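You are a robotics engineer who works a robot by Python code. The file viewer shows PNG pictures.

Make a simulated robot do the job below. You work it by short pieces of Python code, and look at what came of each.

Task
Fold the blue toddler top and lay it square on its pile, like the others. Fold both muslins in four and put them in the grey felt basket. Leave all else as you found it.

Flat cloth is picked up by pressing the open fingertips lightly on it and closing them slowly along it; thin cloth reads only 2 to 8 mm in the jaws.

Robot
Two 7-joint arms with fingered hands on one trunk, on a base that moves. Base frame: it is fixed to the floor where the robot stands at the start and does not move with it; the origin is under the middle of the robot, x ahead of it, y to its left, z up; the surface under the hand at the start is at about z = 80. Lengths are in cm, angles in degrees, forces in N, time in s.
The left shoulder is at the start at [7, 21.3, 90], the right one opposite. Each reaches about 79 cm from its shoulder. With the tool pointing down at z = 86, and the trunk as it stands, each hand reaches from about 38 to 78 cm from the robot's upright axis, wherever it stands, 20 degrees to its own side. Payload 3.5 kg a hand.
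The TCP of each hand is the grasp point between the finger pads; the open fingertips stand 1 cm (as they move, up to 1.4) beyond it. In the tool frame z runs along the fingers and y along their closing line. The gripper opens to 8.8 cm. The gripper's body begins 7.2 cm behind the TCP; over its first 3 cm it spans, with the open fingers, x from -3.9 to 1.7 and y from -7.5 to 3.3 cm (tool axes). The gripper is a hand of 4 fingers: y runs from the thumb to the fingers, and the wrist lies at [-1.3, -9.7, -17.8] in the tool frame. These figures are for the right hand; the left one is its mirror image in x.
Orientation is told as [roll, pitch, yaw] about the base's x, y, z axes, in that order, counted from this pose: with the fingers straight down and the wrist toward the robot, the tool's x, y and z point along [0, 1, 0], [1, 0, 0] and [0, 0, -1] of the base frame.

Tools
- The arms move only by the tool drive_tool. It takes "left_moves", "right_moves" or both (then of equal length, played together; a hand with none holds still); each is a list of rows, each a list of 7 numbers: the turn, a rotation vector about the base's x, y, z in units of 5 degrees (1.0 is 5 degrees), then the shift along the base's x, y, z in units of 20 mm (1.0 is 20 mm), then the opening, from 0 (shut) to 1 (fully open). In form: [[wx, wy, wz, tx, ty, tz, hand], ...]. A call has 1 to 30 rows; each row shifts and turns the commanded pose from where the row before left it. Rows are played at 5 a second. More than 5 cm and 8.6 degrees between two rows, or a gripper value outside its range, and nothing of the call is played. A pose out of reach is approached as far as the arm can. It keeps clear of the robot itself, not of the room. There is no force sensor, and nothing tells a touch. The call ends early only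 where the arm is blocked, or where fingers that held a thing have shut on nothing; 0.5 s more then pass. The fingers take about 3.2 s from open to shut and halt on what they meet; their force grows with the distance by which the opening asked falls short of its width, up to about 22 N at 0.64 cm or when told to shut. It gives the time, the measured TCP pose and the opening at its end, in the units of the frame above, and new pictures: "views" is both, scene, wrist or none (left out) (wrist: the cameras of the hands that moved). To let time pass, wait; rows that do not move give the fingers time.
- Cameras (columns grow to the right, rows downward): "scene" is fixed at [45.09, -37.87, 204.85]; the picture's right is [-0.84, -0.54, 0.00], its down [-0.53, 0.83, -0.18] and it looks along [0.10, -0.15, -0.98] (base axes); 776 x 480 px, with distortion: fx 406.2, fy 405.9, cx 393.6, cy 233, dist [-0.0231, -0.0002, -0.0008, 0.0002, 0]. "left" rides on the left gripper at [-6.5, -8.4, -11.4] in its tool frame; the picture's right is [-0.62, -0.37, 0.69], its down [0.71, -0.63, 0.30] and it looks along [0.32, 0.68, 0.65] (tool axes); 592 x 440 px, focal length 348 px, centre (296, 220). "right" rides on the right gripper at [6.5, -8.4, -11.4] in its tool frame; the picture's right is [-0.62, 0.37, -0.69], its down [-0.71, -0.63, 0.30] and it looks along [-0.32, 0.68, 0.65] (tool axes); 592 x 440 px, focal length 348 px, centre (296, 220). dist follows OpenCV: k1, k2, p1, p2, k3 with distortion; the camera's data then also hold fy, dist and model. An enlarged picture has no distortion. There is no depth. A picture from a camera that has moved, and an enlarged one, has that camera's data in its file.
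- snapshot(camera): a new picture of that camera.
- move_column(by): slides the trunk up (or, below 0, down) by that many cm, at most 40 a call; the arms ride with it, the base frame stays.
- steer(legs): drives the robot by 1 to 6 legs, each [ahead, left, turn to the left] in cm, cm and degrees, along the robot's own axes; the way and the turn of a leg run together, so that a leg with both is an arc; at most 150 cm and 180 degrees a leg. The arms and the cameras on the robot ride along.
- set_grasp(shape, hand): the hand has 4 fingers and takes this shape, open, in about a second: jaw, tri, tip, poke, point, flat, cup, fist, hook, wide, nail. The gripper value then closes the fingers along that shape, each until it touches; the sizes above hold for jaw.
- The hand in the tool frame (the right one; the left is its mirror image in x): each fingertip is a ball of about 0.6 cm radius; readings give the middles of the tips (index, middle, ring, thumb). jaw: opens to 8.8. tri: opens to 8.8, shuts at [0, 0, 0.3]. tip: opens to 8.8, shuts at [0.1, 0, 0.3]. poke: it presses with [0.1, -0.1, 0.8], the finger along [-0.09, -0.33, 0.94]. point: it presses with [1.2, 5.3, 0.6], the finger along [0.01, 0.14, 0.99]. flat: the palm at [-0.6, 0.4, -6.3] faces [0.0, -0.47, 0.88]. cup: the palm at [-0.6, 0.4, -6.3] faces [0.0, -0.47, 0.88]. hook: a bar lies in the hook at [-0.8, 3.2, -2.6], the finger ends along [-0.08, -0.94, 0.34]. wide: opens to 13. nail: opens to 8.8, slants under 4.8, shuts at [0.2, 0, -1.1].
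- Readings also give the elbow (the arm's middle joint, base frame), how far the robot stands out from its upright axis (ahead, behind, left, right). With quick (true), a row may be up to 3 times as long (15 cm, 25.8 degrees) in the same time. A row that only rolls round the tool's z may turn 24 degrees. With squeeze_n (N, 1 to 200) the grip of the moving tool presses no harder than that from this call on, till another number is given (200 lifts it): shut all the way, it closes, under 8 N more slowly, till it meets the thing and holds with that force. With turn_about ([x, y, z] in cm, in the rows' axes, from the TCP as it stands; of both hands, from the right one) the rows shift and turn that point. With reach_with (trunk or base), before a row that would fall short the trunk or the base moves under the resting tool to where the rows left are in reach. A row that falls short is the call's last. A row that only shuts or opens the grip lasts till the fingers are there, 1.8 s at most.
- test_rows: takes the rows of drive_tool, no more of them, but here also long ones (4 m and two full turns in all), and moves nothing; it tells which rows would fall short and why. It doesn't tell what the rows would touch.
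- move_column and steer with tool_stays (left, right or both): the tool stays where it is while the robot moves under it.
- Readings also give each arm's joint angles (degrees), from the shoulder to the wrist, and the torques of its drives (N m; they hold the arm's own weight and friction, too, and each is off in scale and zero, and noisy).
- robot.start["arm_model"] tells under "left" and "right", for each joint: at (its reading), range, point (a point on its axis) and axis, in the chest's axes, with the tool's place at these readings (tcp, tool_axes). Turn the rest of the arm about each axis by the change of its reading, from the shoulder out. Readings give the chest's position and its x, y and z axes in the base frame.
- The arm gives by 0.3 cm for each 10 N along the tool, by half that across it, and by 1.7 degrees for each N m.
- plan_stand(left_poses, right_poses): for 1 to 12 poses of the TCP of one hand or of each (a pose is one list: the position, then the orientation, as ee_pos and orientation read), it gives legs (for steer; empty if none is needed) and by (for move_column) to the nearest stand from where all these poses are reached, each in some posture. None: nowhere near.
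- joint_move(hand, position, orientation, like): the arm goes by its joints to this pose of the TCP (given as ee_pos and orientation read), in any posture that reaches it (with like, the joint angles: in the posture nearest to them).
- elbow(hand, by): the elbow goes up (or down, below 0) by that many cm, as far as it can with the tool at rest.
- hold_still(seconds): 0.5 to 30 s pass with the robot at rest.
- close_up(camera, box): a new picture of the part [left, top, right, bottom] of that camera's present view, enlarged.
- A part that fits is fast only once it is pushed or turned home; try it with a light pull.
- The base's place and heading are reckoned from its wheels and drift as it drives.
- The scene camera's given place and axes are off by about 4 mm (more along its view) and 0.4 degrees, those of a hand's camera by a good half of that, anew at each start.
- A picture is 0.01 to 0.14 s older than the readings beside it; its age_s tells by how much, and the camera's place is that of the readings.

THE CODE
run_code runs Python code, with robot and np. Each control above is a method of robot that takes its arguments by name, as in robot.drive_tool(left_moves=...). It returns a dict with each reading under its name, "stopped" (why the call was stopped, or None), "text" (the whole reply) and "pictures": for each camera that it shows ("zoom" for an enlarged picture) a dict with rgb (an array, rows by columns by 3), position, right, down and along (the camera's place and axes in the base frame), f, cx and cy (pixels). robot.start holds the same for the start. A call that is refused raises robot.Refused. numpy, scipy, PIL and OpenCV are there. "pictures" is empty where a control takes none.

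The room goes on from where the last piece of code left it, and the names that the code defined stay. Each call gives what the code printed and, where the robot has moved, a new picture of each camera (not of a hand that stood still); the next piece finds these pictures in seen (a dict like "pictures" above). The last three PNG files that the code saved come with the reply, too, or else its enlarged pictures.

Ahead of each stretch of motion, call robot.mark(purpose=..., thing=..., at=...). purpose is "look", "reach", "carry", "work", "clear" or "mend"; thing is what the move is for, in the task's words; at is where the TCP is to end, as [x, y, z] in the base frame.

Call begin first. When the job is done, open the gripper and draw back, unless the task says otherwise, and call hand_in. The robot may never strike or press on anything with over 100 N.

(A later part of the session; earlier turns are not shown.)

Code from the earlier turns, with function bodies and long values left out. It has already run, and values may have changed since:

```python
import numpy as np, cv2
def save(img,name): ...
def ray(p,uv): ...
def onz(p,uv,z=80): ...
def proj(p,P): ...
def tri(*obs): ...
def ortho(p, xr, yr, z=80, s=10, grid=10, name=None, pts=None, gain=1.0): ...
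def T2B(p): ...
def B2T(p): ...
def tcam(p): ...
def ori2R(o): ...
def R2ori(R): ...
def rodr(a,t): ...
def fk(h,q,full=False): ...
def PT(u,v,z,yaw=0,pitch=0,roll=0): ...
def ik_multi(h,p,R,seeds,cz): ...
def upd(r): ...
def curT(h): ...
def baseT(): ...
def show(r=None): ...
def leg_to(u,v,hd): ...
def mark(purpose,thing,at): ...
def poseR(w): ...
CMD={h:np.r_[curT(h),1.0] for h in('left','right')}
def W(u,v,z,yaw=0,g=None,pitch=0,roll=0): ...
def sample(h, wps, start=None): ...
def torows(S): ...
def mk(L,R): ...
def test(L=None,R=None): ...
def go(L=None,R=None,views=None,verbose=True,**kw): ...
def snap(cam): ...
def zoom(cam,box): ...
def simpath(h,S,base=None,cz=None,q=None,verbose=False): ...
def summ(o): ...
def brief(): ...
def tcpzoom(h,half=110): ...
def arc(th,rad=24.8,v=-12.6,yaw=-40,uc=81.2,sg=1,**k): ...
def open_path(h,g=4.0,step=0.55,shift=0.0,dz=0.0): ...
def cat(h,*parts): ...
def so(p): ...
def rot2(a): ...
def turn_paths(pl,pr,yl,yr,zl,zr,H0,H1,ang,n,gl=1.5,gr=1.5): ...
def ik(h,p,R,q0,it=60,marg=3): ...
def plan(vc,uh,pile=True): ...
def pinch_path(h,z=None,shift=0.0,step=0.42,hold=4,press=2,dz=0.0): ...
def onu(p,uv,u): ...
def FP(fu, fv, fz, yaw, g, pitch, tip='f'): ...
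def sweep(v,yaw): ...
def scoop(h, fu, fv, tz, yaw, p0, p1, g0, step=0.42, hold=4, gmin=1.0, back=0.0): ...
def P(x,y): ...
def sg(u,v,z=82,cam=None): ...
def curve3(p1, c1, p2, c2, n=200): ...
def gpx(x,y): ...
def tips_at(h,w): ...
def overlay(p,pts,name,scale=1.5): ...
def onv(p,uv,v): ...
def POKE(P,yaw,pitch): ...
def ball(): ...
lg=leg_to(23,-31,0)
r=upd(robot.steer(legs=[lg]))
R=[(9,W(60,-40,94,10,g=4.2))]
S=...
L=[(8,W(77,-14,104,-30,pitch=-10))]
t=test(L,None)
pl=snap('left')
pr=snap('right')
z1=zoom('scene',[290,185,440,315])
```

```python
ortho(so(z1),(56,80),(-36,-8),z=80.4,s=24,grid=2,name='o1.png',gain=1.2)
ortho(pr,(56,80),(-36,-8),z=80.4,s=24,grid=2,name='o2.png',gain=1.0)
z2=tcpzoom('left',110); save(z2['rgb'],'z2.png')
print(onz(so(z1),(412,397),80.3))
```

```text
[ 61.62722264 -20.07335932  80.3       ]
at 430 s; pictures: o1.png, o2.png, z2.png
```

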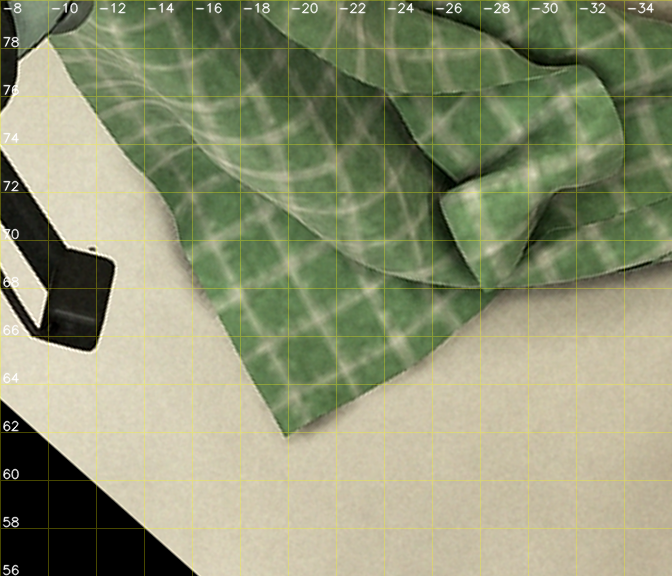

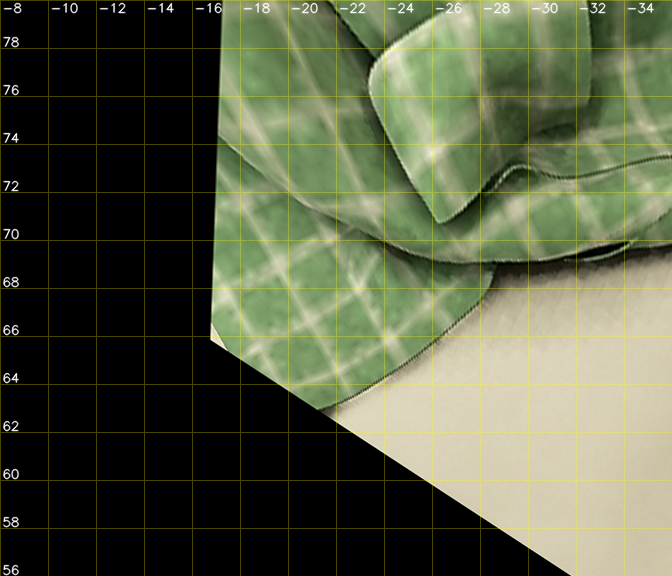

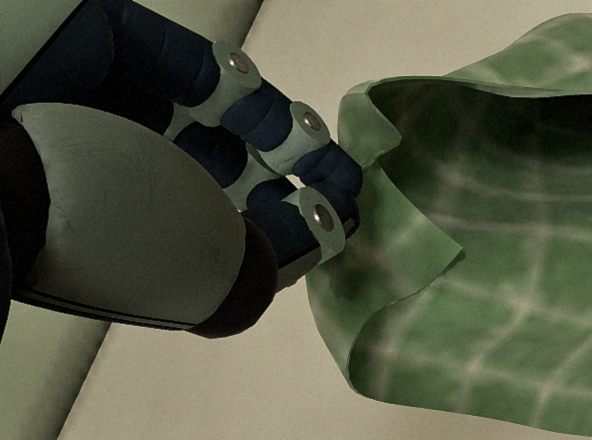

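```python
R=[(8,W(63.5,-21,87,0,g=3.7))]
t=test(None,R+[(3,W(65,-20.3,80.8,0,g=3.7))]); print('short' in t['text'])
if 'short' not in t['text']:
    mark('reach','green muslin',[65,-20.3,80.8]); go(None,R)
pr=snap('right')
ortho(pr,(58,74),(-30,-12),z=80.4,s=36,grid=2,name='o2.png',gain=1.0)
```

```text
right_moves 11 max step cm 3.6 deg 1.8
every row is in reach
right fingertips at the last pose, as now bent (base frame): [[59.9, -37.3, 80.5], [59.5, -38.7, 80.5], [59.1, -40.0, 80.8], [54.4, -36.3, 80.5]]
False
t 431.5 base [ 23.  -30.7  -0.1] chest z 124.67
  left [ 77.05 -14.13 103.99 -29.9   -9.9   -0.3 ] gap 0.5 q [82.4, 56.8, 101.5, 112.2, 51.7, 19.5, -73.5] tau [12.2, 1.78, 6.22, -0.79, -0.85, 0.38, 0.06] elb [ 49.  14. 123.]
     tips [[-0.63, 0.48, 0.17], [1.0, 0.59, 0.21], [2.27, 0.3, 0.07], [-0.07, -0.17, -0.13]]
  right [ 63.51 -21.04  86.97  -0.     0.1    0.2 ] gap 3.77 q [92.8, -21.7, 56.3, 91.7, 71.1, 32.2, 27.4] tau [15.15, 0.23, 3.85, -0.35, 0.38, 0.56, 0.05] elb [ 57. -39. 124.]
     tips [[0.48, 2.36, 0.32], [-1.05, 2.52, 0.27], [-2.28, 2.5, -0.06], [0.02, -2.54, 0.35]]
  err right [ 0.01 -0.04 -0.03 -0.    0.1   0.2 ]
at 432 s; pictures: scene, right, o2.png
```

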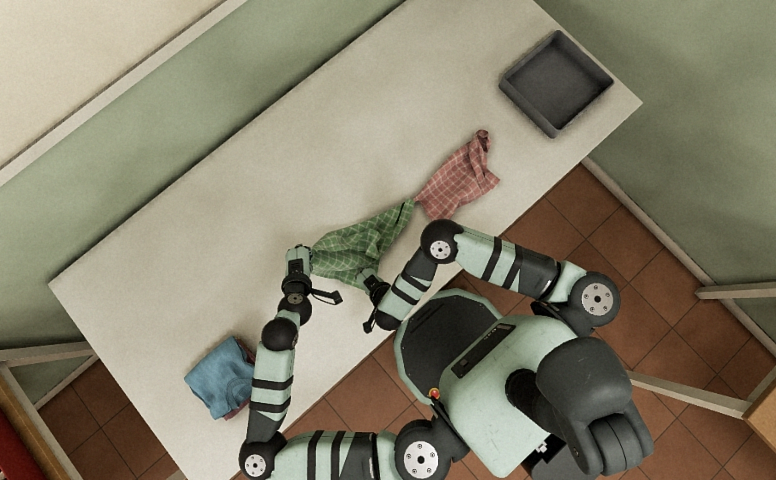

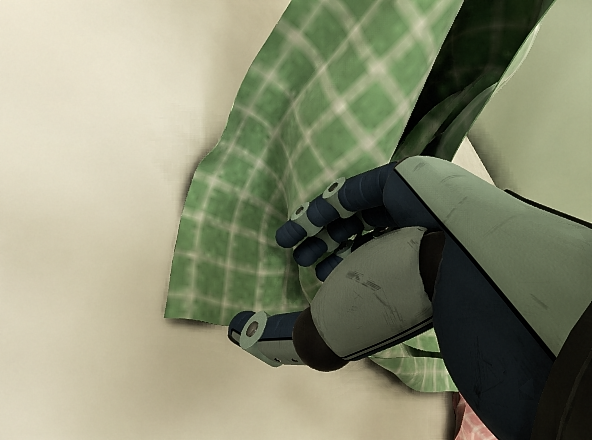

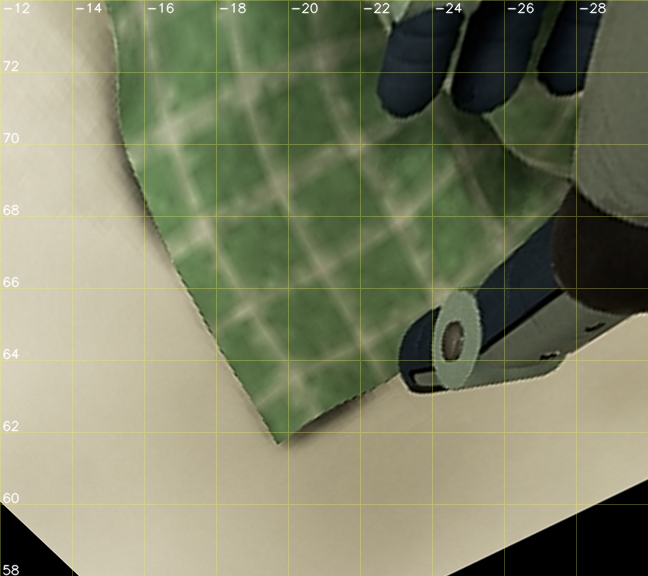

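```python
S=cat('right',[(3,W(65,-20.05,82,0,g=3.7)),(2,W(65,-20.05,80.8,0,g=3.7))],lambda:pinch_path('right',shift=0.3,hold=4),[(4,W(66,-21.5,85,3))])
t=test(None,S[:31]); print('short' in t['text'],len(S))
if 'short' not in t['text']:
    go(None,S,squeeze_n=11)
pr=snap('right')
```

```text
right_moves 22 max step cm 2.4 deg 1.0
every row is in reach
right fingertips at the last pose, as now bent (base frame): [[60.2, -38.5, 84.7], [60.0, -39.9, 84.7], [59.7, -41.2, 85.0], [55.2, -37.9, 84.7]]
False 23
t 437.0 base [ 23.  -30.7  -0.1] chest z 124.81
  left [ 77.05 -14.08 104.02 -30.   -10.     0.1 ] gap 0.5 q [82.4, 56.8, 101.3, 112.3, 51.5, 19.9, -73.8] tau [12.13, 2.01, 6.25, -0.6, -0.81, 0.42, 0.13] elb [ 49.  14. 123.]
     tips [[-0.63, 0.48, 0.17], [1.0, 0.59, 0.21], [2.27, 0.3, 0.07], [-0.07, -0.17, -0.13]]
  right [ 66.02 -21.45  85.     3.2   -0.1    0.1 ] gap 0.6 q [81.0, -12.0, 65.1, 85.4, 70.1, 44.2, 6.4] tau [15.88, -0.86, 4.42, 0.12, 0.12, 0.46, -0.01] elb [ 58. -43. 119.]
     tips [[0.49, 0.65, 0.31], [-0.83, 0.73, 0.22], [-2.32, 0.39, 0.01], [-0.09, -0.22, 0.09]]
  err right [ 0.02  0.05  0.    0.2  -0.1   0.1 ]
at 438 s; pictures: scene, right
```

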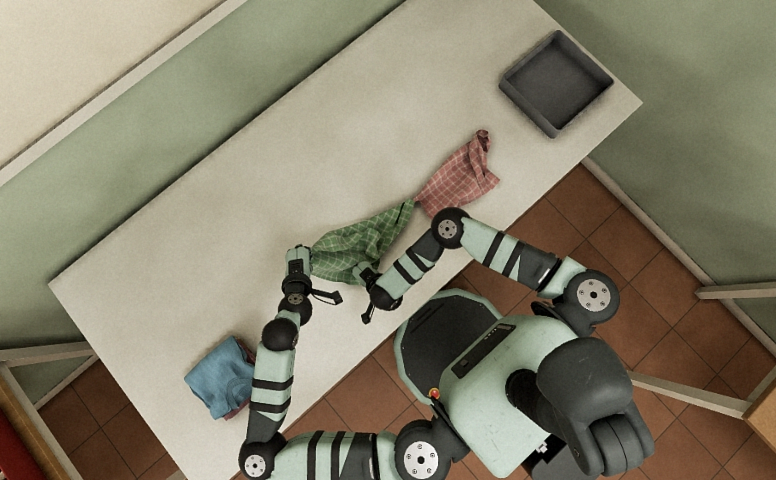

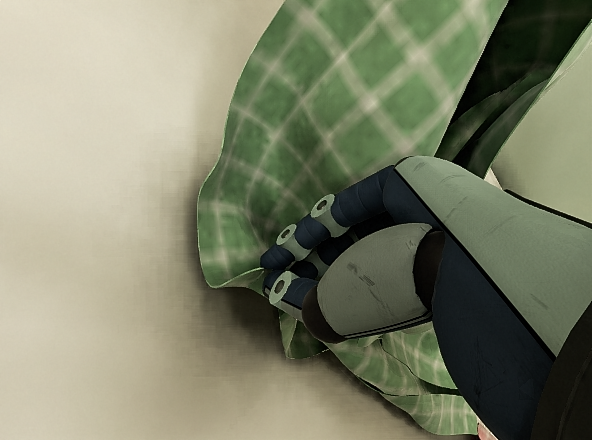

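```python
L=[(14,W(75,-17.5,115,-90,pitch=-20))]
R=[(6,W(68,-31,101,22,pitch=-8)),(8,W(75,-46.5,115,50,pitch=-20))]
t=test(L,R); print('short' in t['text'])
if 'short' not in t['text']:
    mark('work','green muslin',[75,-46.5,115]); go(L,R)
ps=snap('scene'); pl=snap('left'); pr=snap('right')
z1=zoom('scene',[290,165,460,315]); save(z1['rgb'],'z1.png')
```

```text
left_moves 14 max step cm 1.2 deg 6.5
right_moves 14 max step cm 4.1 deg 5.0
every row is in reach
left fingertips at the last pose, as now bent (base frame): [[66.8, -37.5, 115.0], [68.3, -38.0, 115.0], [69.7, -38.0, 115.1], [67.5, -37.0, 115.1]]
right fingertips at the last pose, as now bent (base frame): [[60.0, -64.2, 114.9], [60.9, -65.4, 115.1], [61.2, -66.7, 115.1], [59.7, -65.2, 114.9]]
False
t 441.6 base [ 23.  -30.7  -0.1] chest z 124.83
  left [ 75.03 -17.58 114.97 -90.   -20.     0.  ] gap 0.5 q [99.0, 46.5, 95.6, 80.6, 59.4, -47.0, -125.1] tau [14.73, -0.51, 5.78, -1.95, -0.61, -0.17, 0.04] elb [ 52.  10. 129.]
     tips [[-0.64, 0.67, 0.25], [1.0, 0.59, 0.21], [2.27, 0.3, 0.07], [-0.11, -0.03, -0.07]]
  right [ 74.98 -46.49 115.    49.8  -20.1    0.2 ] gap 0.6 q [115.5, 64.6, 74.3, 113.8, 34.3, -9.0, -80.5] tau [14.09, -2.15, 6.0, -1.04, -1.19, 0.19, 0.02] elb [ 44. -77. 131.]
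     tips [[0.48, 0.5, 0.2], [-1.01, 0.71, 0.23], [-2.23, 0.33, 0.04], [-0.22, -0.22, -0.01]]
  err left [ 0.03 -0.08 -0.03  0.    0.    0.  ]
  err right [-0.02  0.01  0.   -0.2  -0.1   0.2 ]
at 444 s; pictures: scene, right, left, z1.png
```

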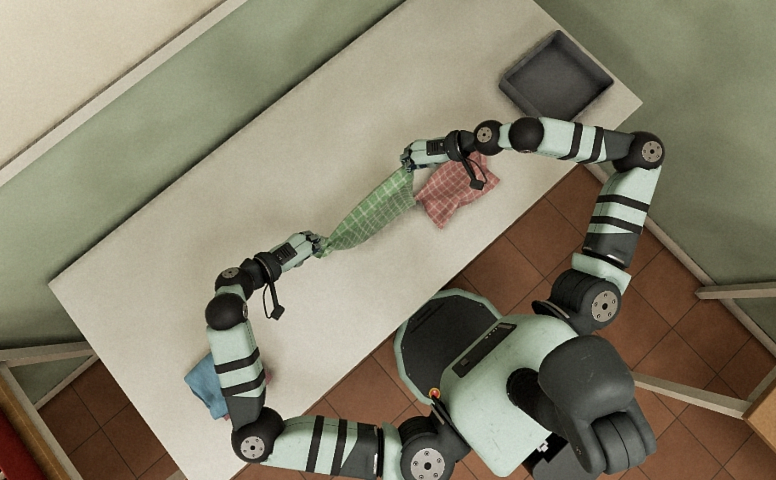

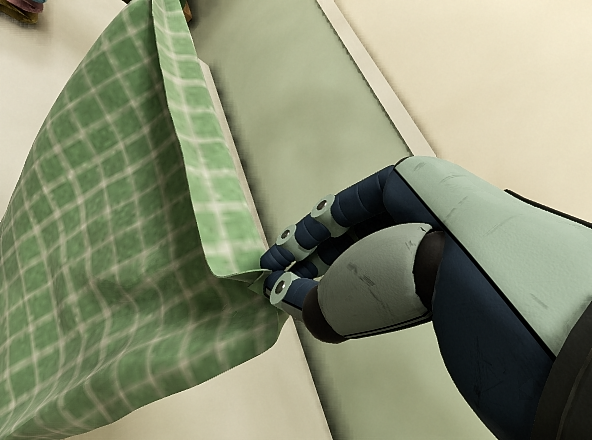

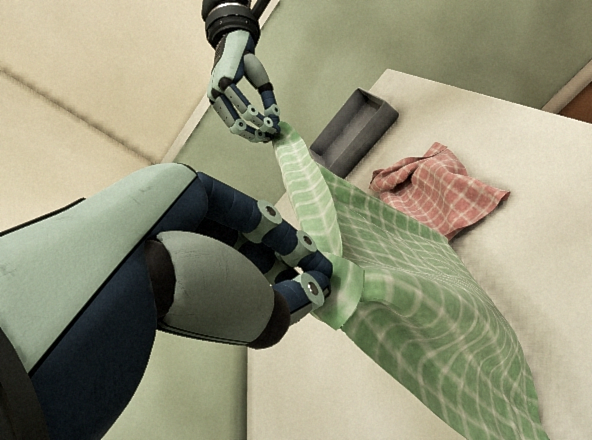

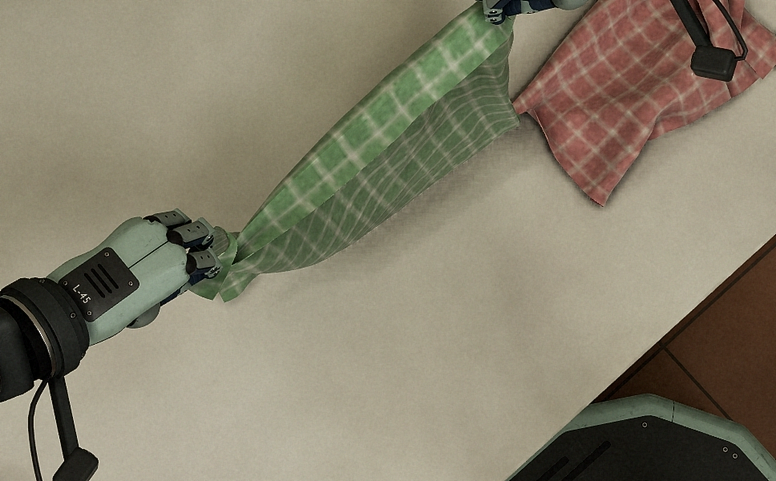

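```python
z2=zoom('scene',[300,222,360,268]); save(z2['rgb'],'z2.png')
z3=zoom('left',[240,100,480,350]); save(z3['rgb'],'z3.png')
z4=zoom('scene',[390,145,440,220]); save(z4['rgb'],'z4.png')
print('D',tri((so(z1),(520,126)),(pl,(447,240))))
for z in (80.3,82,84): print(onz(so(z1),(225,302),z), onz(so(z1),(520,126),z))
```

```text
D (array([ 73.18, -48.42,  82.42]), [0.51, 0.51])
[ 78.99978425 -15.83900042  80.3       ] [ 72.99170031 -48.84037795  80.3       ]
[ 78.65191156 -15.9210368   82.        ] [ 72.72583278 -48.47197401  82.        ]
[ 78.24264957 -16.01755019  84.        ] [ 72.41304745 -48.03855761  84.        ]
at 444 s; pictures: z2.png, z3.png, z4.png
```

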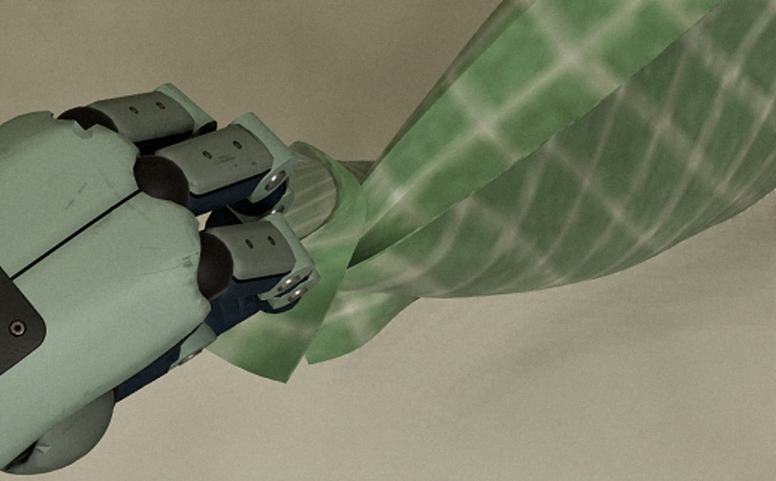

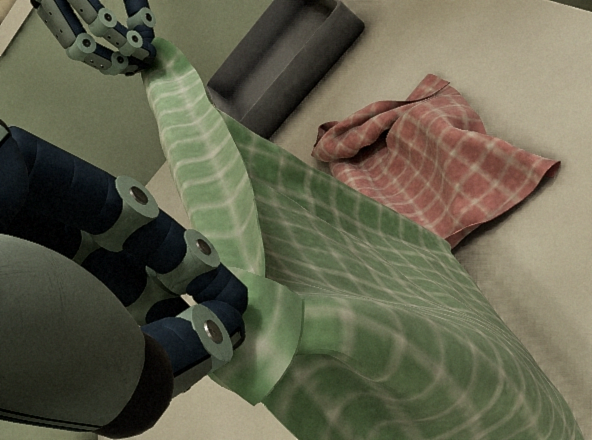

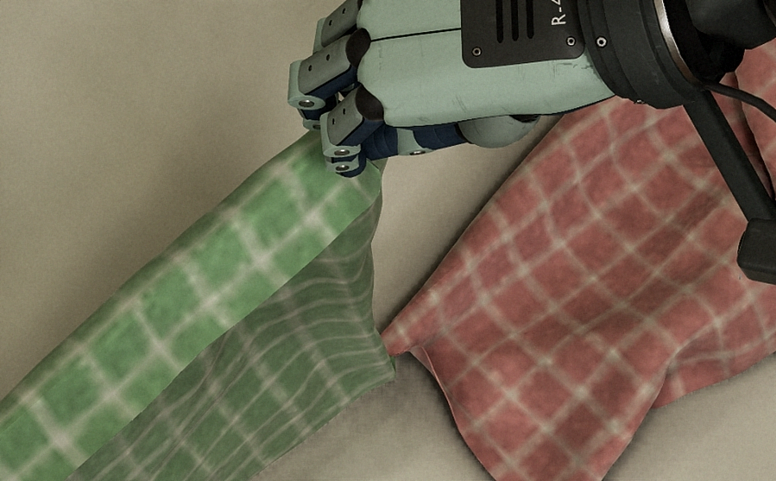

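```python
L=[(22,W(88,-17,117,40,pitch=-18))]
R=[(22,W(88,-47,117,45,pitch=-22))]
t=test(L,R); print('short' in t['text'])
if 'short' not in t['text']:
    mark('work','green muslin',[88,-47,117]); go(L,R)
ps=snap('scene'); pl=snap('left'); pr=snap('right')
z1=zoom('scene',[270,130,450,290]); save(z1['rgb'],'z1.png')
```

```text
left_moves 22 max step cm 0.9 deg 8.8
right_moves 22 max step cm 0.9 deg 0.4
every row is in reach
left fingertips at the last pose, as now bent (base frame): [[81.0, -40.4, 117.0], [80.4, -38.9, 117.0], [79.5, -37.9, 117.1], [80.2, -40.2, 117.1]]
right fingertips at the last pose, as now bent (base frame): [[72.4, -68.2, 117.0], [73.2, -69.5, 117.0], [73.4, -70.8, 117.1], [72.0, -69.2, 116.9]]
False
Traceback (most recent call last):
  File "code164", line 5, in <module>
    mark('work','green muslin',[88,-47,117]); go(L,R)
                                              ~~^^^^^
  File "code10", line 46, in go
    assert np.linalg.norm(a[:,3:6],axis=1).max()*2<=5 and np.linalg.norm(a[:,:3],axis=1).max()*5<=8.6,(h,np.linalg.norm(a[:,3:6],axis=1).max()*2,np.linalg.norm(a[:,:3],axis=1).max()*5)
           ^^^^^^^^^^^^^^^^^^^^^^^^^^^^^^^^^^^^^^^^^^^^^^^^^^^^^^^^^^^^^^^^^^^^^^^^^^^^^^^^^^^^^^^^^^
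AssertionError: ('left', np.float64(0.8949672543865407), np.float64(8.840262556800795))
at 444 s; pictures: scene
```

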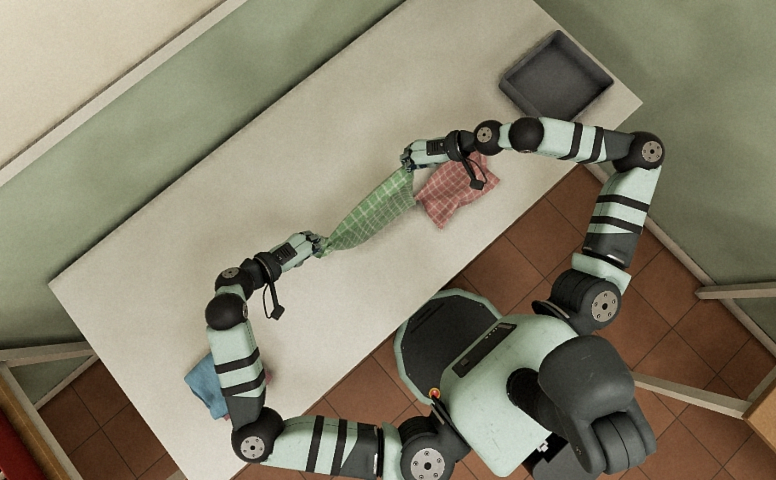

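```python
def fits(L,R):
    S=mk(L,R)
    for h,s in S.items():
        a=np.array(torows(s))
        if np.linalg.norm(a[:,3:6],axis=1).max()*2>4.95 or np.linalg.norm(a[:,:3],axis=1).max()*5>8.5: return False
    return True
def run(L,R,purpose,thing,at,**kw):
    if not fits(L,R): print('TOO FAST'); return None
    S=mk(L,R)
    n=len(next(iter(S.values())))
    if n<=31: t=test(L,R)
    else:
        idx=np.unique(np.r_[np.linspace(0,n-1,31).round().astype(int)])
        t=test(S['left'][idx] if 'left' in S else None,S['right'][idx] if 'right' in S else None)
    if 'short' in t['text']: print('SHORT'); return None
    mark(purpose,thing,at); return go(L,R,**kw)
L=[(23,W(88,-17,117,40,pitch=-18))]
R=[(23,W(88,-47,117,45,pitch=-22))]
run(L,R,'work','green muslin',[88,-47,117])
ps=snap('scene'); pl=snap('left'); pr=snap('right')
z1=zoom('scene',[270,130,450,290]); save(z1['rgb'],'z1.png')
```

```text
left_moves 23 max step cm 0.9 deg 8.5
right_moves 23 max step cm 0.9 deg 0.4
every row is in reach
left fingertips at the last pose, as now bent (base frame): [[81.0, -40.4, 117.0], [80.3, -39.0, 117.0], [79.5, -37.9, 117.1], [80.2, -40.3, 117.1]]
right fingertips at the last pose, as now bent (base frame): [[72.4, -68.2, 117.0], [73.2, -69.4, 117.1], [73.5, -70.8, 117.1], [72.0, -69.2, 116.9]]
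t 449.4 base [ 23.  -30.7  -0.1] chest z 124.81
  left [ 88.04 -17.14 116.98  39.9  -18.1    0.2 ] gap 0.5 q [121.5, -2.8, 55.5, 62.4, 83.4, 10.3, 8.8] tau [16.38, 3.64, 1.92, -4.98, 0.52, 0.98, 0.03] elb [ 56. -13. 139.]
     tips [[-0.64, 0.67, 0.25], [1.0, 0.59, 0.21], [2.27, 0.3, 0.07], [-0.13, -0.06, -0.15]]
  right [ 87.98 -47.06 116.9   45.   -22.2    0.1 ] gap 0.6 q [110.0, 46.1, 75.1, 80.6, 30.5, -17.6, -84.5] tau [18.57, -0.68, 5.79, -1.56, -1.15, 0.25, -0.01] elb [ 51. -71. 132.]
     tips [[0.48, 0.5, 0.2], [-0.99, 0.73, 0.21], [-2.23, 0.33, 0.04], [-0.22, -0.22, -0.01]]
  err left [ 0.04 -0.14 -0.02 -0.1  -0.1   0.2 ]
  err right [-0.02 -0.06 -0.1   0.   -0.2   0.1 ]
at 450 s; pictures: scene, right, left, z1.png
```

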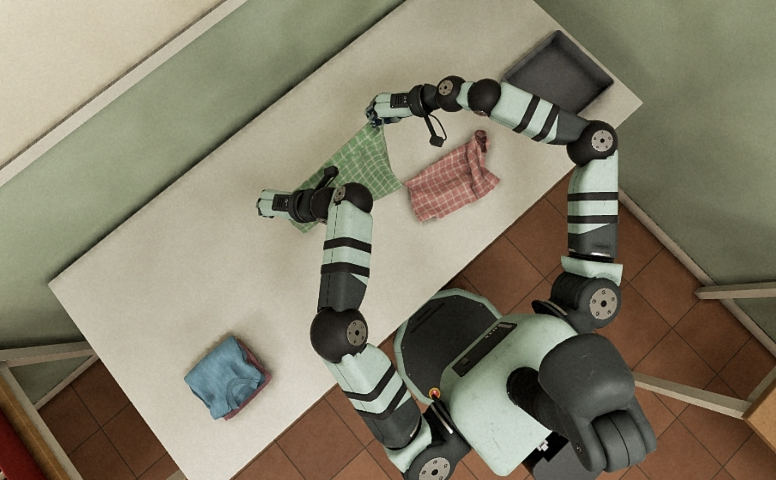

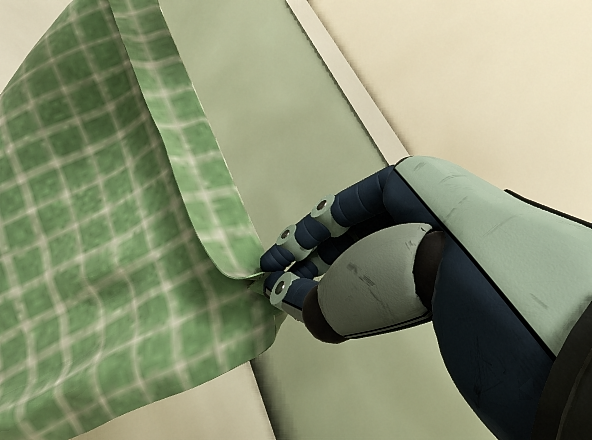

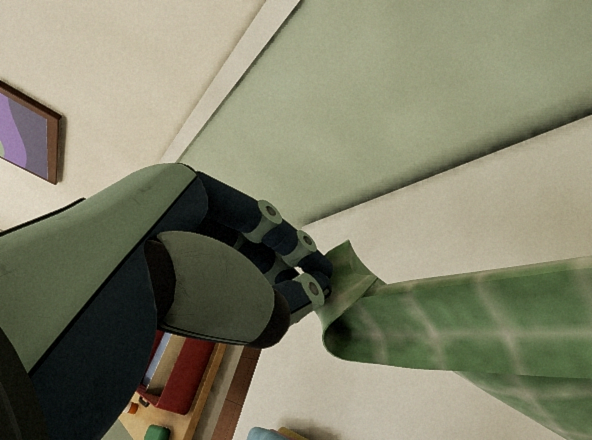

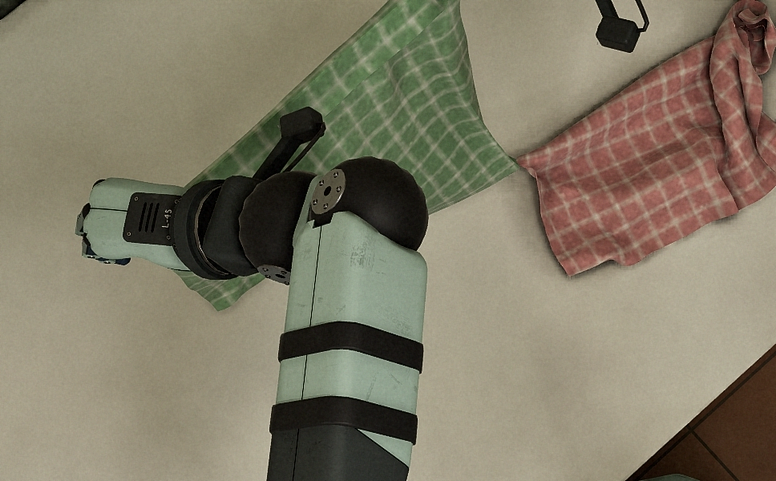

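```python
L=[(12,W(57,-17,116.5,10,pitch=5)),(3,W(60,-17,113,10,pitch=3)),(14,W(92,-17,88,10,pitch=-32))]
R=[(12,W(57,-47,116.5,35,pitch=5)),(3,W(60,-47,113,35,pitch=3)),(14,W(92,-47,88,25,pitch=-32))]
t=test(L,R); print(t['text'][:900]); print(fits(L,R))
```

```text
left_moves 29 max step cm 3.9 deg 4.7
right_moves 29 max step cm 3.9 deg 3.7
left hand would fall short: row 11, 12 (row 11: joint 4 at its end (1 is at the shoulder); short by 1.0 cm and 1.0 degrees; another posture of the arm reaches the last pose; with reach_with the robot looks for a place from which the rows are in reach)
right hand would fall short: row 12 (row 12: joint 4 at its end (1 is at the shoulder); short by 0.5 cm and 0.0 degrees; another posture of the arm reaches the last pose; with reach_with the robot looks for a place from which the rows are in reach)
left fingertips at the last pose, as now bent (base frame): [[84.6, -41.9, 88.2], [84.7, -40.3, 88.2], [84.5, -39.0, 88.2], [83.9, -41.3, 88.0]]
right fingertips at the last pose, as now bent (base frame): [[76.5, -69.4, 88.2], [76.9, -70.9, 88.3], [76.6, -72.2, 88.2], [75.8, -70.2, 87.9]]
left hand would fall short: row 11, 12 (row 11: joint 4 at its end (1 is at the shoulder); short by 1.0 cm and 1.0 degrees; another posture of the arm reaches the last pose; with reach_with the robot looks for a place from which the rows are in reach)
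right hand would fall short: row 12 (row 12: joint 4 at its end (1 is at the shoulder); short by 0.5 cm and 0.0 degrees; another posture of the arm reaches the last pose; with reach_with the robot looks for a place from which the rows are in reach)
left fingertips at the last pose, as now bent (base frame): [[84.6, -41.9, 88.2], [84.7, -40.3, 88.2], [84.5, -39.0, 88.2], [83.9, -41.3, 88.0]]
right fingertips at the last pose, as now bent (base frame): [[76.5, -69.4, 88.2], [76.9, -70.9, 88.3], [76.6, -72.2, 88.2], [75.8, -70.2, 87.9]]
True
at 450 s; pictures: scene
```

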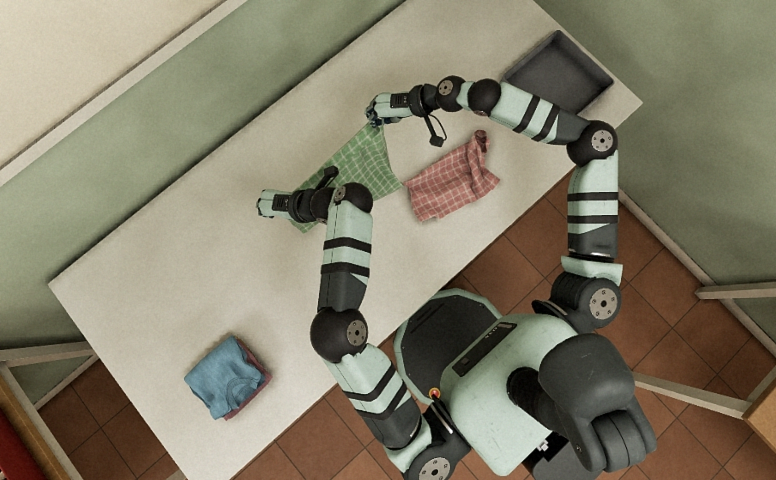

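```python
L=[(12,W(61,-17,116.5,5,pitch=5)),(3,W(64,-17,113,5,pitch=3)),(14,W(96,-17,88,8,pitch=-36))]
R=[(12,W(61,-47,116.5,35,pitch=5)),(3,W(64,-47,113,35,pitch=3)),(14,W(96,-47,88,20,pitch=-36))]
t=test(L,R); print('short' in t['text'])
if 'short' not in t['text']:
    run(L[:1],R[:1],'work','green muslin',[61,-47,116.5])
ps=snap('scene'); pl=snap('left'); pr=snap('right')
```

```text
left_moves 29 max step cm 3.9 deg 5.2
right_moves 29 max step cm 3.9 deg 4.3
every row is in reach
left fingertips at the last pose, as now bent (base frame): [[88.4, -43.0, 88.2], [88.6, -41.4, 88.2], [88.4, -40.0, 88.2], [87.7, -42.4, 88.0]]
right fingertips at the last pose, as now bent (base frame): [[80.4, -70.5, 88.2], [80.7, -72.0, 88.3], [80.2, -73.3, 88.2], [79.7, -71.3, 87.9]]
False
left_moves 12 max step cm 3.3 deg 5.2
right_moves 12 max step cm 3.3 deg 3.6
every row is in reach
left fingertips at the last pose, as now bent (base frame): [[54.6, -33.6, 116.2], [54.9, -32.0, 116.2], [54.9, -30.7, 116.5], [54.1, -33.0, 116.6]]
right fingertips at the last pose, as now bent (base frame): [[46.5, -61.0, 116.2], [47.2, -62.3, 116.2], [47.2, -63.7, 116.5], [46.0, -61.9, 116.5]]
t 453.1 base [ 23.  -30.7  -0.1] chest z 124.79
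  left [ 61.02 -17.09 116.5    5.1    5.1   -0.1 ] gap 0.5 q [155.6, 31.2, 61.0, 139.1, 64.8, -11.9, 17.3] tau [7.79, -1.0, 2.8, -5.47, 0.52, 0.58, 0.1] elb [ 42.   4. 148.]
     tips [[-0.64, 0.67, 0.25], [1.0, 0.59, 0.21], [2.27, 0.3, 0.07], [-0.13, -0.06, -0.15]]
  right [ 61.03 -47.03 116.46  35.2    4.8    0.1 ] gap 0.5 q [135.7, 58.3, 79.9, 136.3, 68.9, -14.0, -39.6] tau [10.17, -2.5, 4.1, -3.42, -0.41, 0.36, -0.03] elb [ 43. -76. 137.]
     tips [[0.49, 0.6, 0.25], [-0.9, 0.58, 0.17], [-2.23, 0.33, 0.04], [-0.2, -0.18, -0.09]]
  err left [ 0.02 -0.09  0.    0.1   0.1  -0.1 ]
  err right [ 0.03 -0.03 -0.04  0.2  -0.2   0.1 ]
at 454 s; pictures: scene, right, left
```

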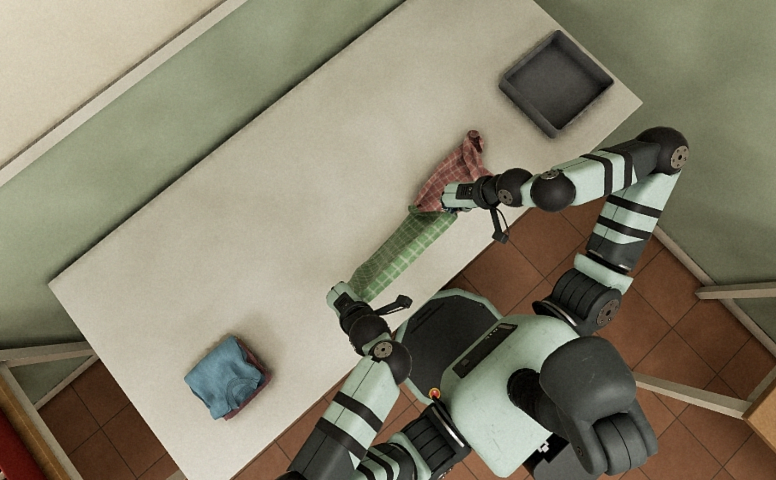

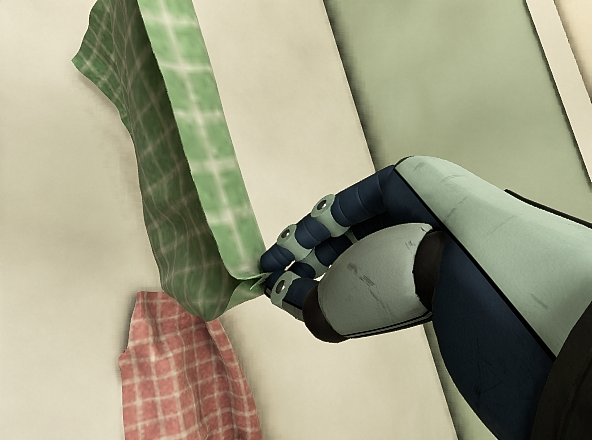

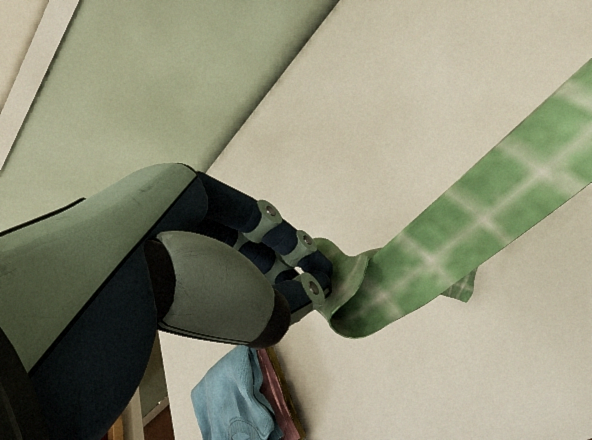

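```python
z1=zoom('scene',[380,170,480,245]); print([onz(so(z1),(z1['rgb'].shape[1]*0.5,240),80)])
L=[(6,W(61.5,-11,121,5,pitch=5))]
R=[(6,W(61.5,-41,121,35,pitch=5))]
run(L,R,'work','green muslin',[61.5,-41,121])
ps=snap('scene'); pl=snap('left'); pr=snap('right')
z1=zoom('scene',[330,150,500,310]); save(z1['rgb'],'z1.png')
```

```text
[array([ 69.36310911, -51.47602308,  80.        ])]
left_moves 6 max step cm 1.8 deg 0.0
right_moves 6 max step cm 1.8 deg 0.0
every row is in reach
left fingertips at the last pose, as now bent (base frame): [[56.7, -27.9, 120.7], [57.0, -26.4, 120.7], [57.0, -25.0, 121.0], [56.2, -27.3, 121.1]]
right fingertips at the last pose, as now bent (base frame): [[48.6, -55.3, 120.6], [49.0, -56.7, 120.7], [49.3, -58.1, 120.9], [48.1, -56.3, 121.1]]
t 455.6 base [ 23.  -30.7  -0.1] chest z 124.78
  left [ 61.5  -11.02 120.95   5.     5.    -0.1 ] gap 0.5 q [164.3, 43.4, 56.3, 135.1, 70.1, -18.9, 0.1] tau [6.03, -3.04, 3.16, -5.7, 0.33, 0.72, 0.12] elb [ 38.   9. 147.]
     tips [[-0.64, 0.67, 0.25], [1.0, 0.59, 0.21], [2.27, 0.3, 0.07], [-0.13, -0.06, -0.15]]
  right [ 61.49 -40.95 120.98  35.3    4.9    0.1 ] gap 0.5 q [139.4, 44.3, 83.1, 129.0, 67.9, -18.7, -30.8] tau [11.09, -1.2, 4.02, -3.58, -0.33, 0.42, -0.03] elb [ 45. -71. 142.]
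     tips [[0.49, 0.6, 0.25], [-0.9, 0.58, 0.17], [-2.23, 0.33, 0.04], [-0.2, -0.18, -0.09]]
  err left [-0.   -0.02 -0.05 -0.    0.   -0.1 ]
  err right [-0.01  0.05 -0.02  0.3  -0.1   0.1 ]
at 456 s; pictures: scene, right, left, z1.png
```

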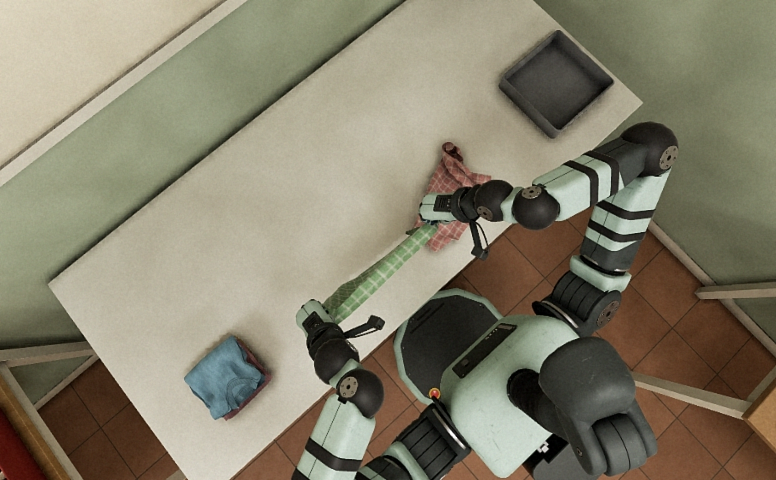

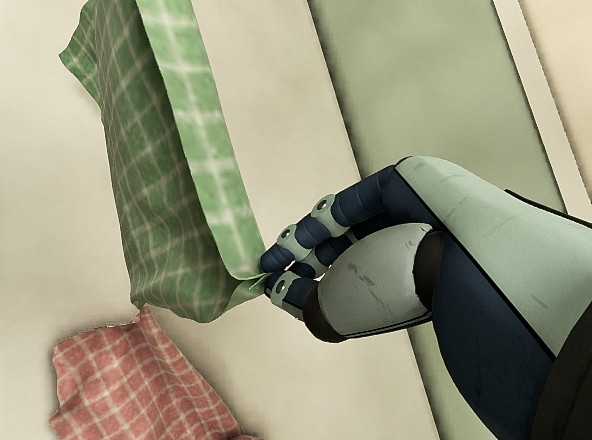

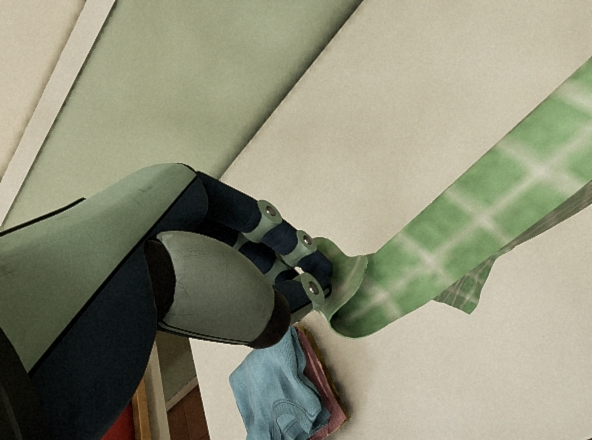

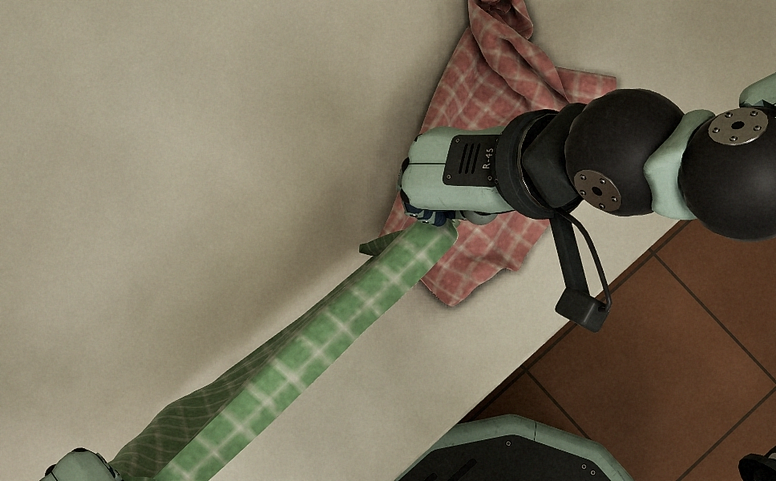

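```python
L=[(4,W(63,-11,113.5,5,pitch=4)),(15,W(97,-11,87.5,8,pitch=-38))]
R=[(4,W(63,-41,113.5,35,pitch=4)),(15,W(97,-41,87.5,20,pitch=-38))]
run(L,R,'work','green muslin',[97,-41,87.5])
ps=snap('scene'); pl=snap('left'); pr=snap('right')
z1=zoom('scene',[250,130,470,320]); save(z1['rgb'],'z1.png')
```

```text
left_moves 19 max step cm 3.9 deg 4.1
right_moves 19 max step cm 3.9 deg 4.4
every row is in reach
left fingertips at the last pose, as now bent (base frame): [[91.0, -37.5, 87.7], [91.2, -35.9, 87.7], [91.0, -34.5, 87.7], [90.3, -36.9, 87.5]]
right fingertips at the last pose, as now bent (base frame): [[83.0, -65.0, 87.6], [83.0, -66.4, 87.6], [82.8, -67.8, 87.7], [82.2, -65.8, 87.4]]
t 461.0 base [ 23.  -30.7  -0.1] chest z 124.76
  left [ 97.06 -11.09  87.38   8.   -37.8    0.  ] gap 0.5 q [79.8, 8.5, 28.8, 48.0, 2.4, 43.4, -25.6] tau [17.38, 1.13, 1.7, -5.25, -0.33, 0.94, 0.13] elb [ 59.  -6. 117.]
     tips [[-0.64, 0.67, 0.25], [1.0, 0.59, 0.21], [2.27, 0.3, 0.07], [-0.11, 0.03, -0.15]]
  right [ 97.   -40.93  87.53  19.8  -37.9    0.1 ] gap 0.5 q [64.8, 13.3, 63.8, 35.2, -22.2, 8.1, -78.2] tau [21.05, 0.8, 2.8, -1.37, -1.34, 0.24, -0.01] elb [ 56. -56. 111.]
     tips [[0.49, 0.6, 0.25], [-0.9, 0.58, 0.17], [-2.23, 0.33, 0.04], [-0.2, -0.2, -0.03]]
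  err left [ 0.06 -0.09 -0.12 -0.    0.2   0.  ]
  err right [ 0.    0.07  0.03 -0.2   0.1   0.1 ]
at 461 s; pictures: scene, right, left, z1.png
```

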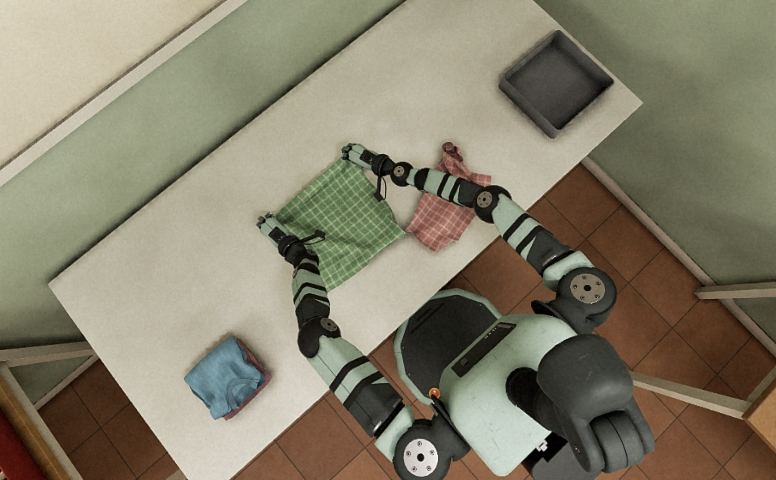

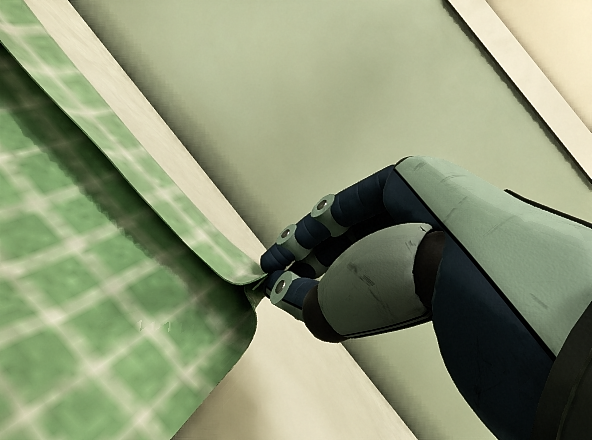

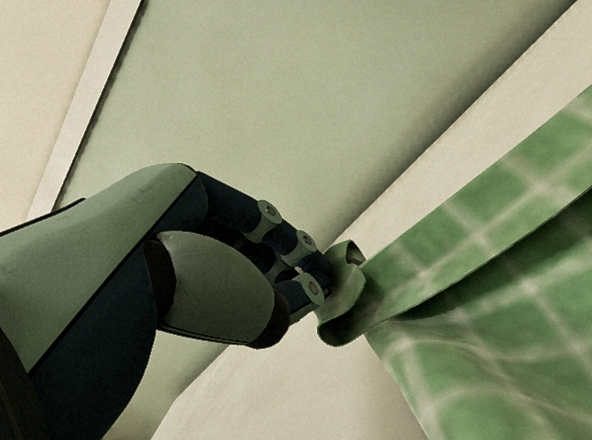

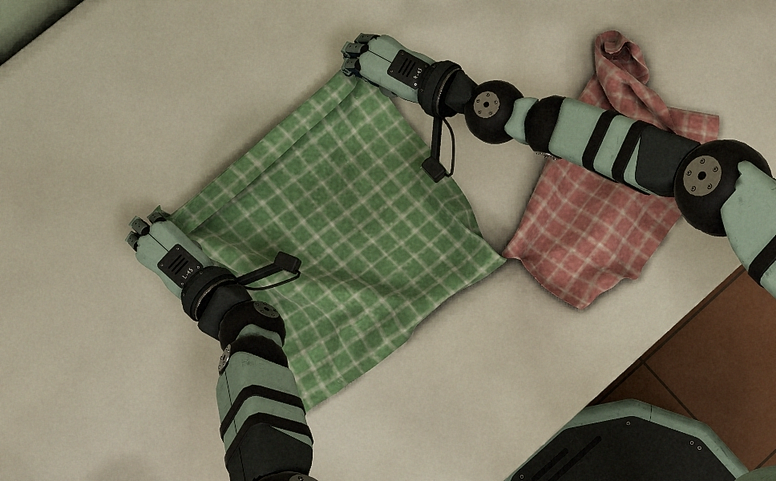

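```python
ortho(so(z1),(56,104),(-52,0),z=80.3,s=16,grid=5,name='o1.png',gain=1.2)
```

```text
at 461 s; pictures: o1.png
```

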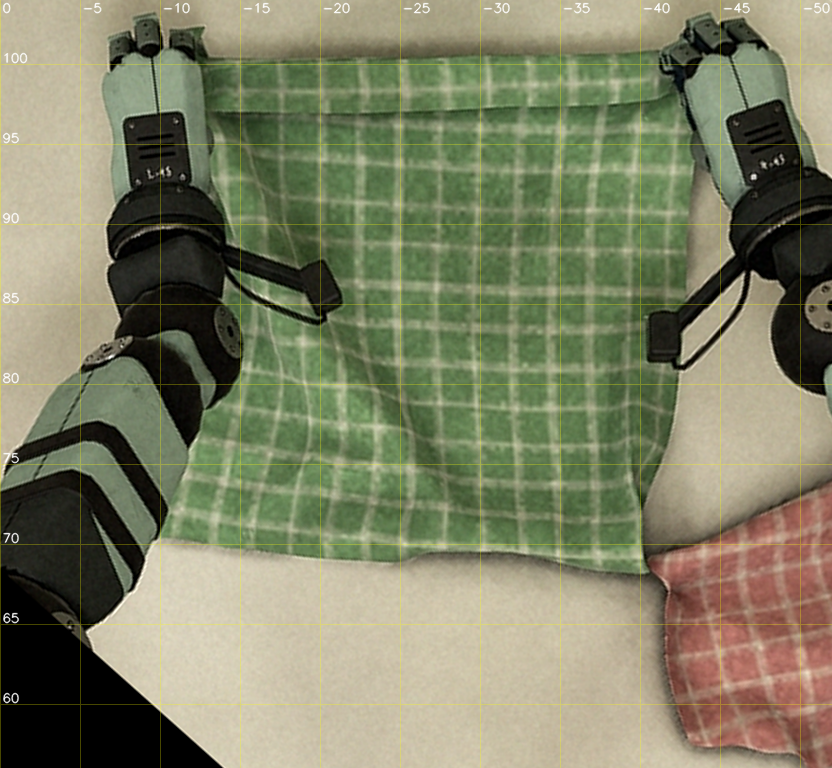

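```python
L=[(4,W(90,-11,92,6,pitch=-27)),(4,W(81,-11,90,3,pitch=-12)),(4,W(75.5,-10.8,85.5,0,pitch=0))]
R=[(4,W(90,-41,92,22,pitch=-27)),(4,W(81,-41,90,25,pitch=-12)),(4,W(74.5,-41,85.5,28,pitch=0))]
run(L,R,'work','green muslin',[72,-41,82.3])
ps=snap('scene'); pl=snap('left'); pr=snap('right')
z1=zoom('scene',[280,150,450,320]);
ortho(so(z1),(60,94),(-50,-2),z=80.4,s=16,grid=5,name='o1.png',gain=1.2)
```

```text
left_moves 12 max step cm 2.8 deg 4.0
right_moves 12 max step cm 2.8 deg 4.0
every row is in reach
left fingertips at the last pose, as now bent (base frame): [[70.2, -31.6, 85.3], [70.7, -30.0, 85.3], [70.7, -28.7, 85.5], [69.8, -30.9, 85.6]]
right fingertips at the last pose, as now bent (base frame): [[61.2, -58.9, 85.2], [61.4, -60.3, 85.3], [61.5, -61.7, 85.5], [60.6, -59.8, 85.5]]
t 464.7 base [ 23.  -30.7  -0.1] chest z 124.76
  left [ 75.5  -10.86  85.56   0.    -0.1    0.1 ] gap 0.5 q [102.6, 28.0, 31.3, 102.3, 21.5, 33.3, -25.5] tau [14.59, 0.55, 3.23, -2.32, -0.01, 0.73, 0.07] elb [ 57.   3. 128.]
     tips [[-0.64, 0.67, 0.25], [1.0, 0.59, 0.21], [2.27, 0.3, 0.07], [-0.11, 0.03, -0.15]]
  right [ 74.57 -41.05  85.57  28.    -0.2    0.2 ] gap 0.5 q [83.9, 36.2, 62.6, 99.2, 25.2, 27.5, -68.0] tau [16.78, 0.42, 4.8, 0.33, -0.68, 0.22, -0.03] elb [ 55. -67. 121.]
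     tips [[0.49, 0.6, 0.25], [-0.9, 0.58, 0.17], [-2.23, 0.33, 0.04], [-0.2, -0.05, -0.09]]
  err left [ 0.   -0.06  0.06  0.   -0.1   0.1 ]
  err right [ 0.07 -0.05  0.07 -0.   -0.2   0.2 ]
at 465 s; pictures: scene, right, left, o1.png
```

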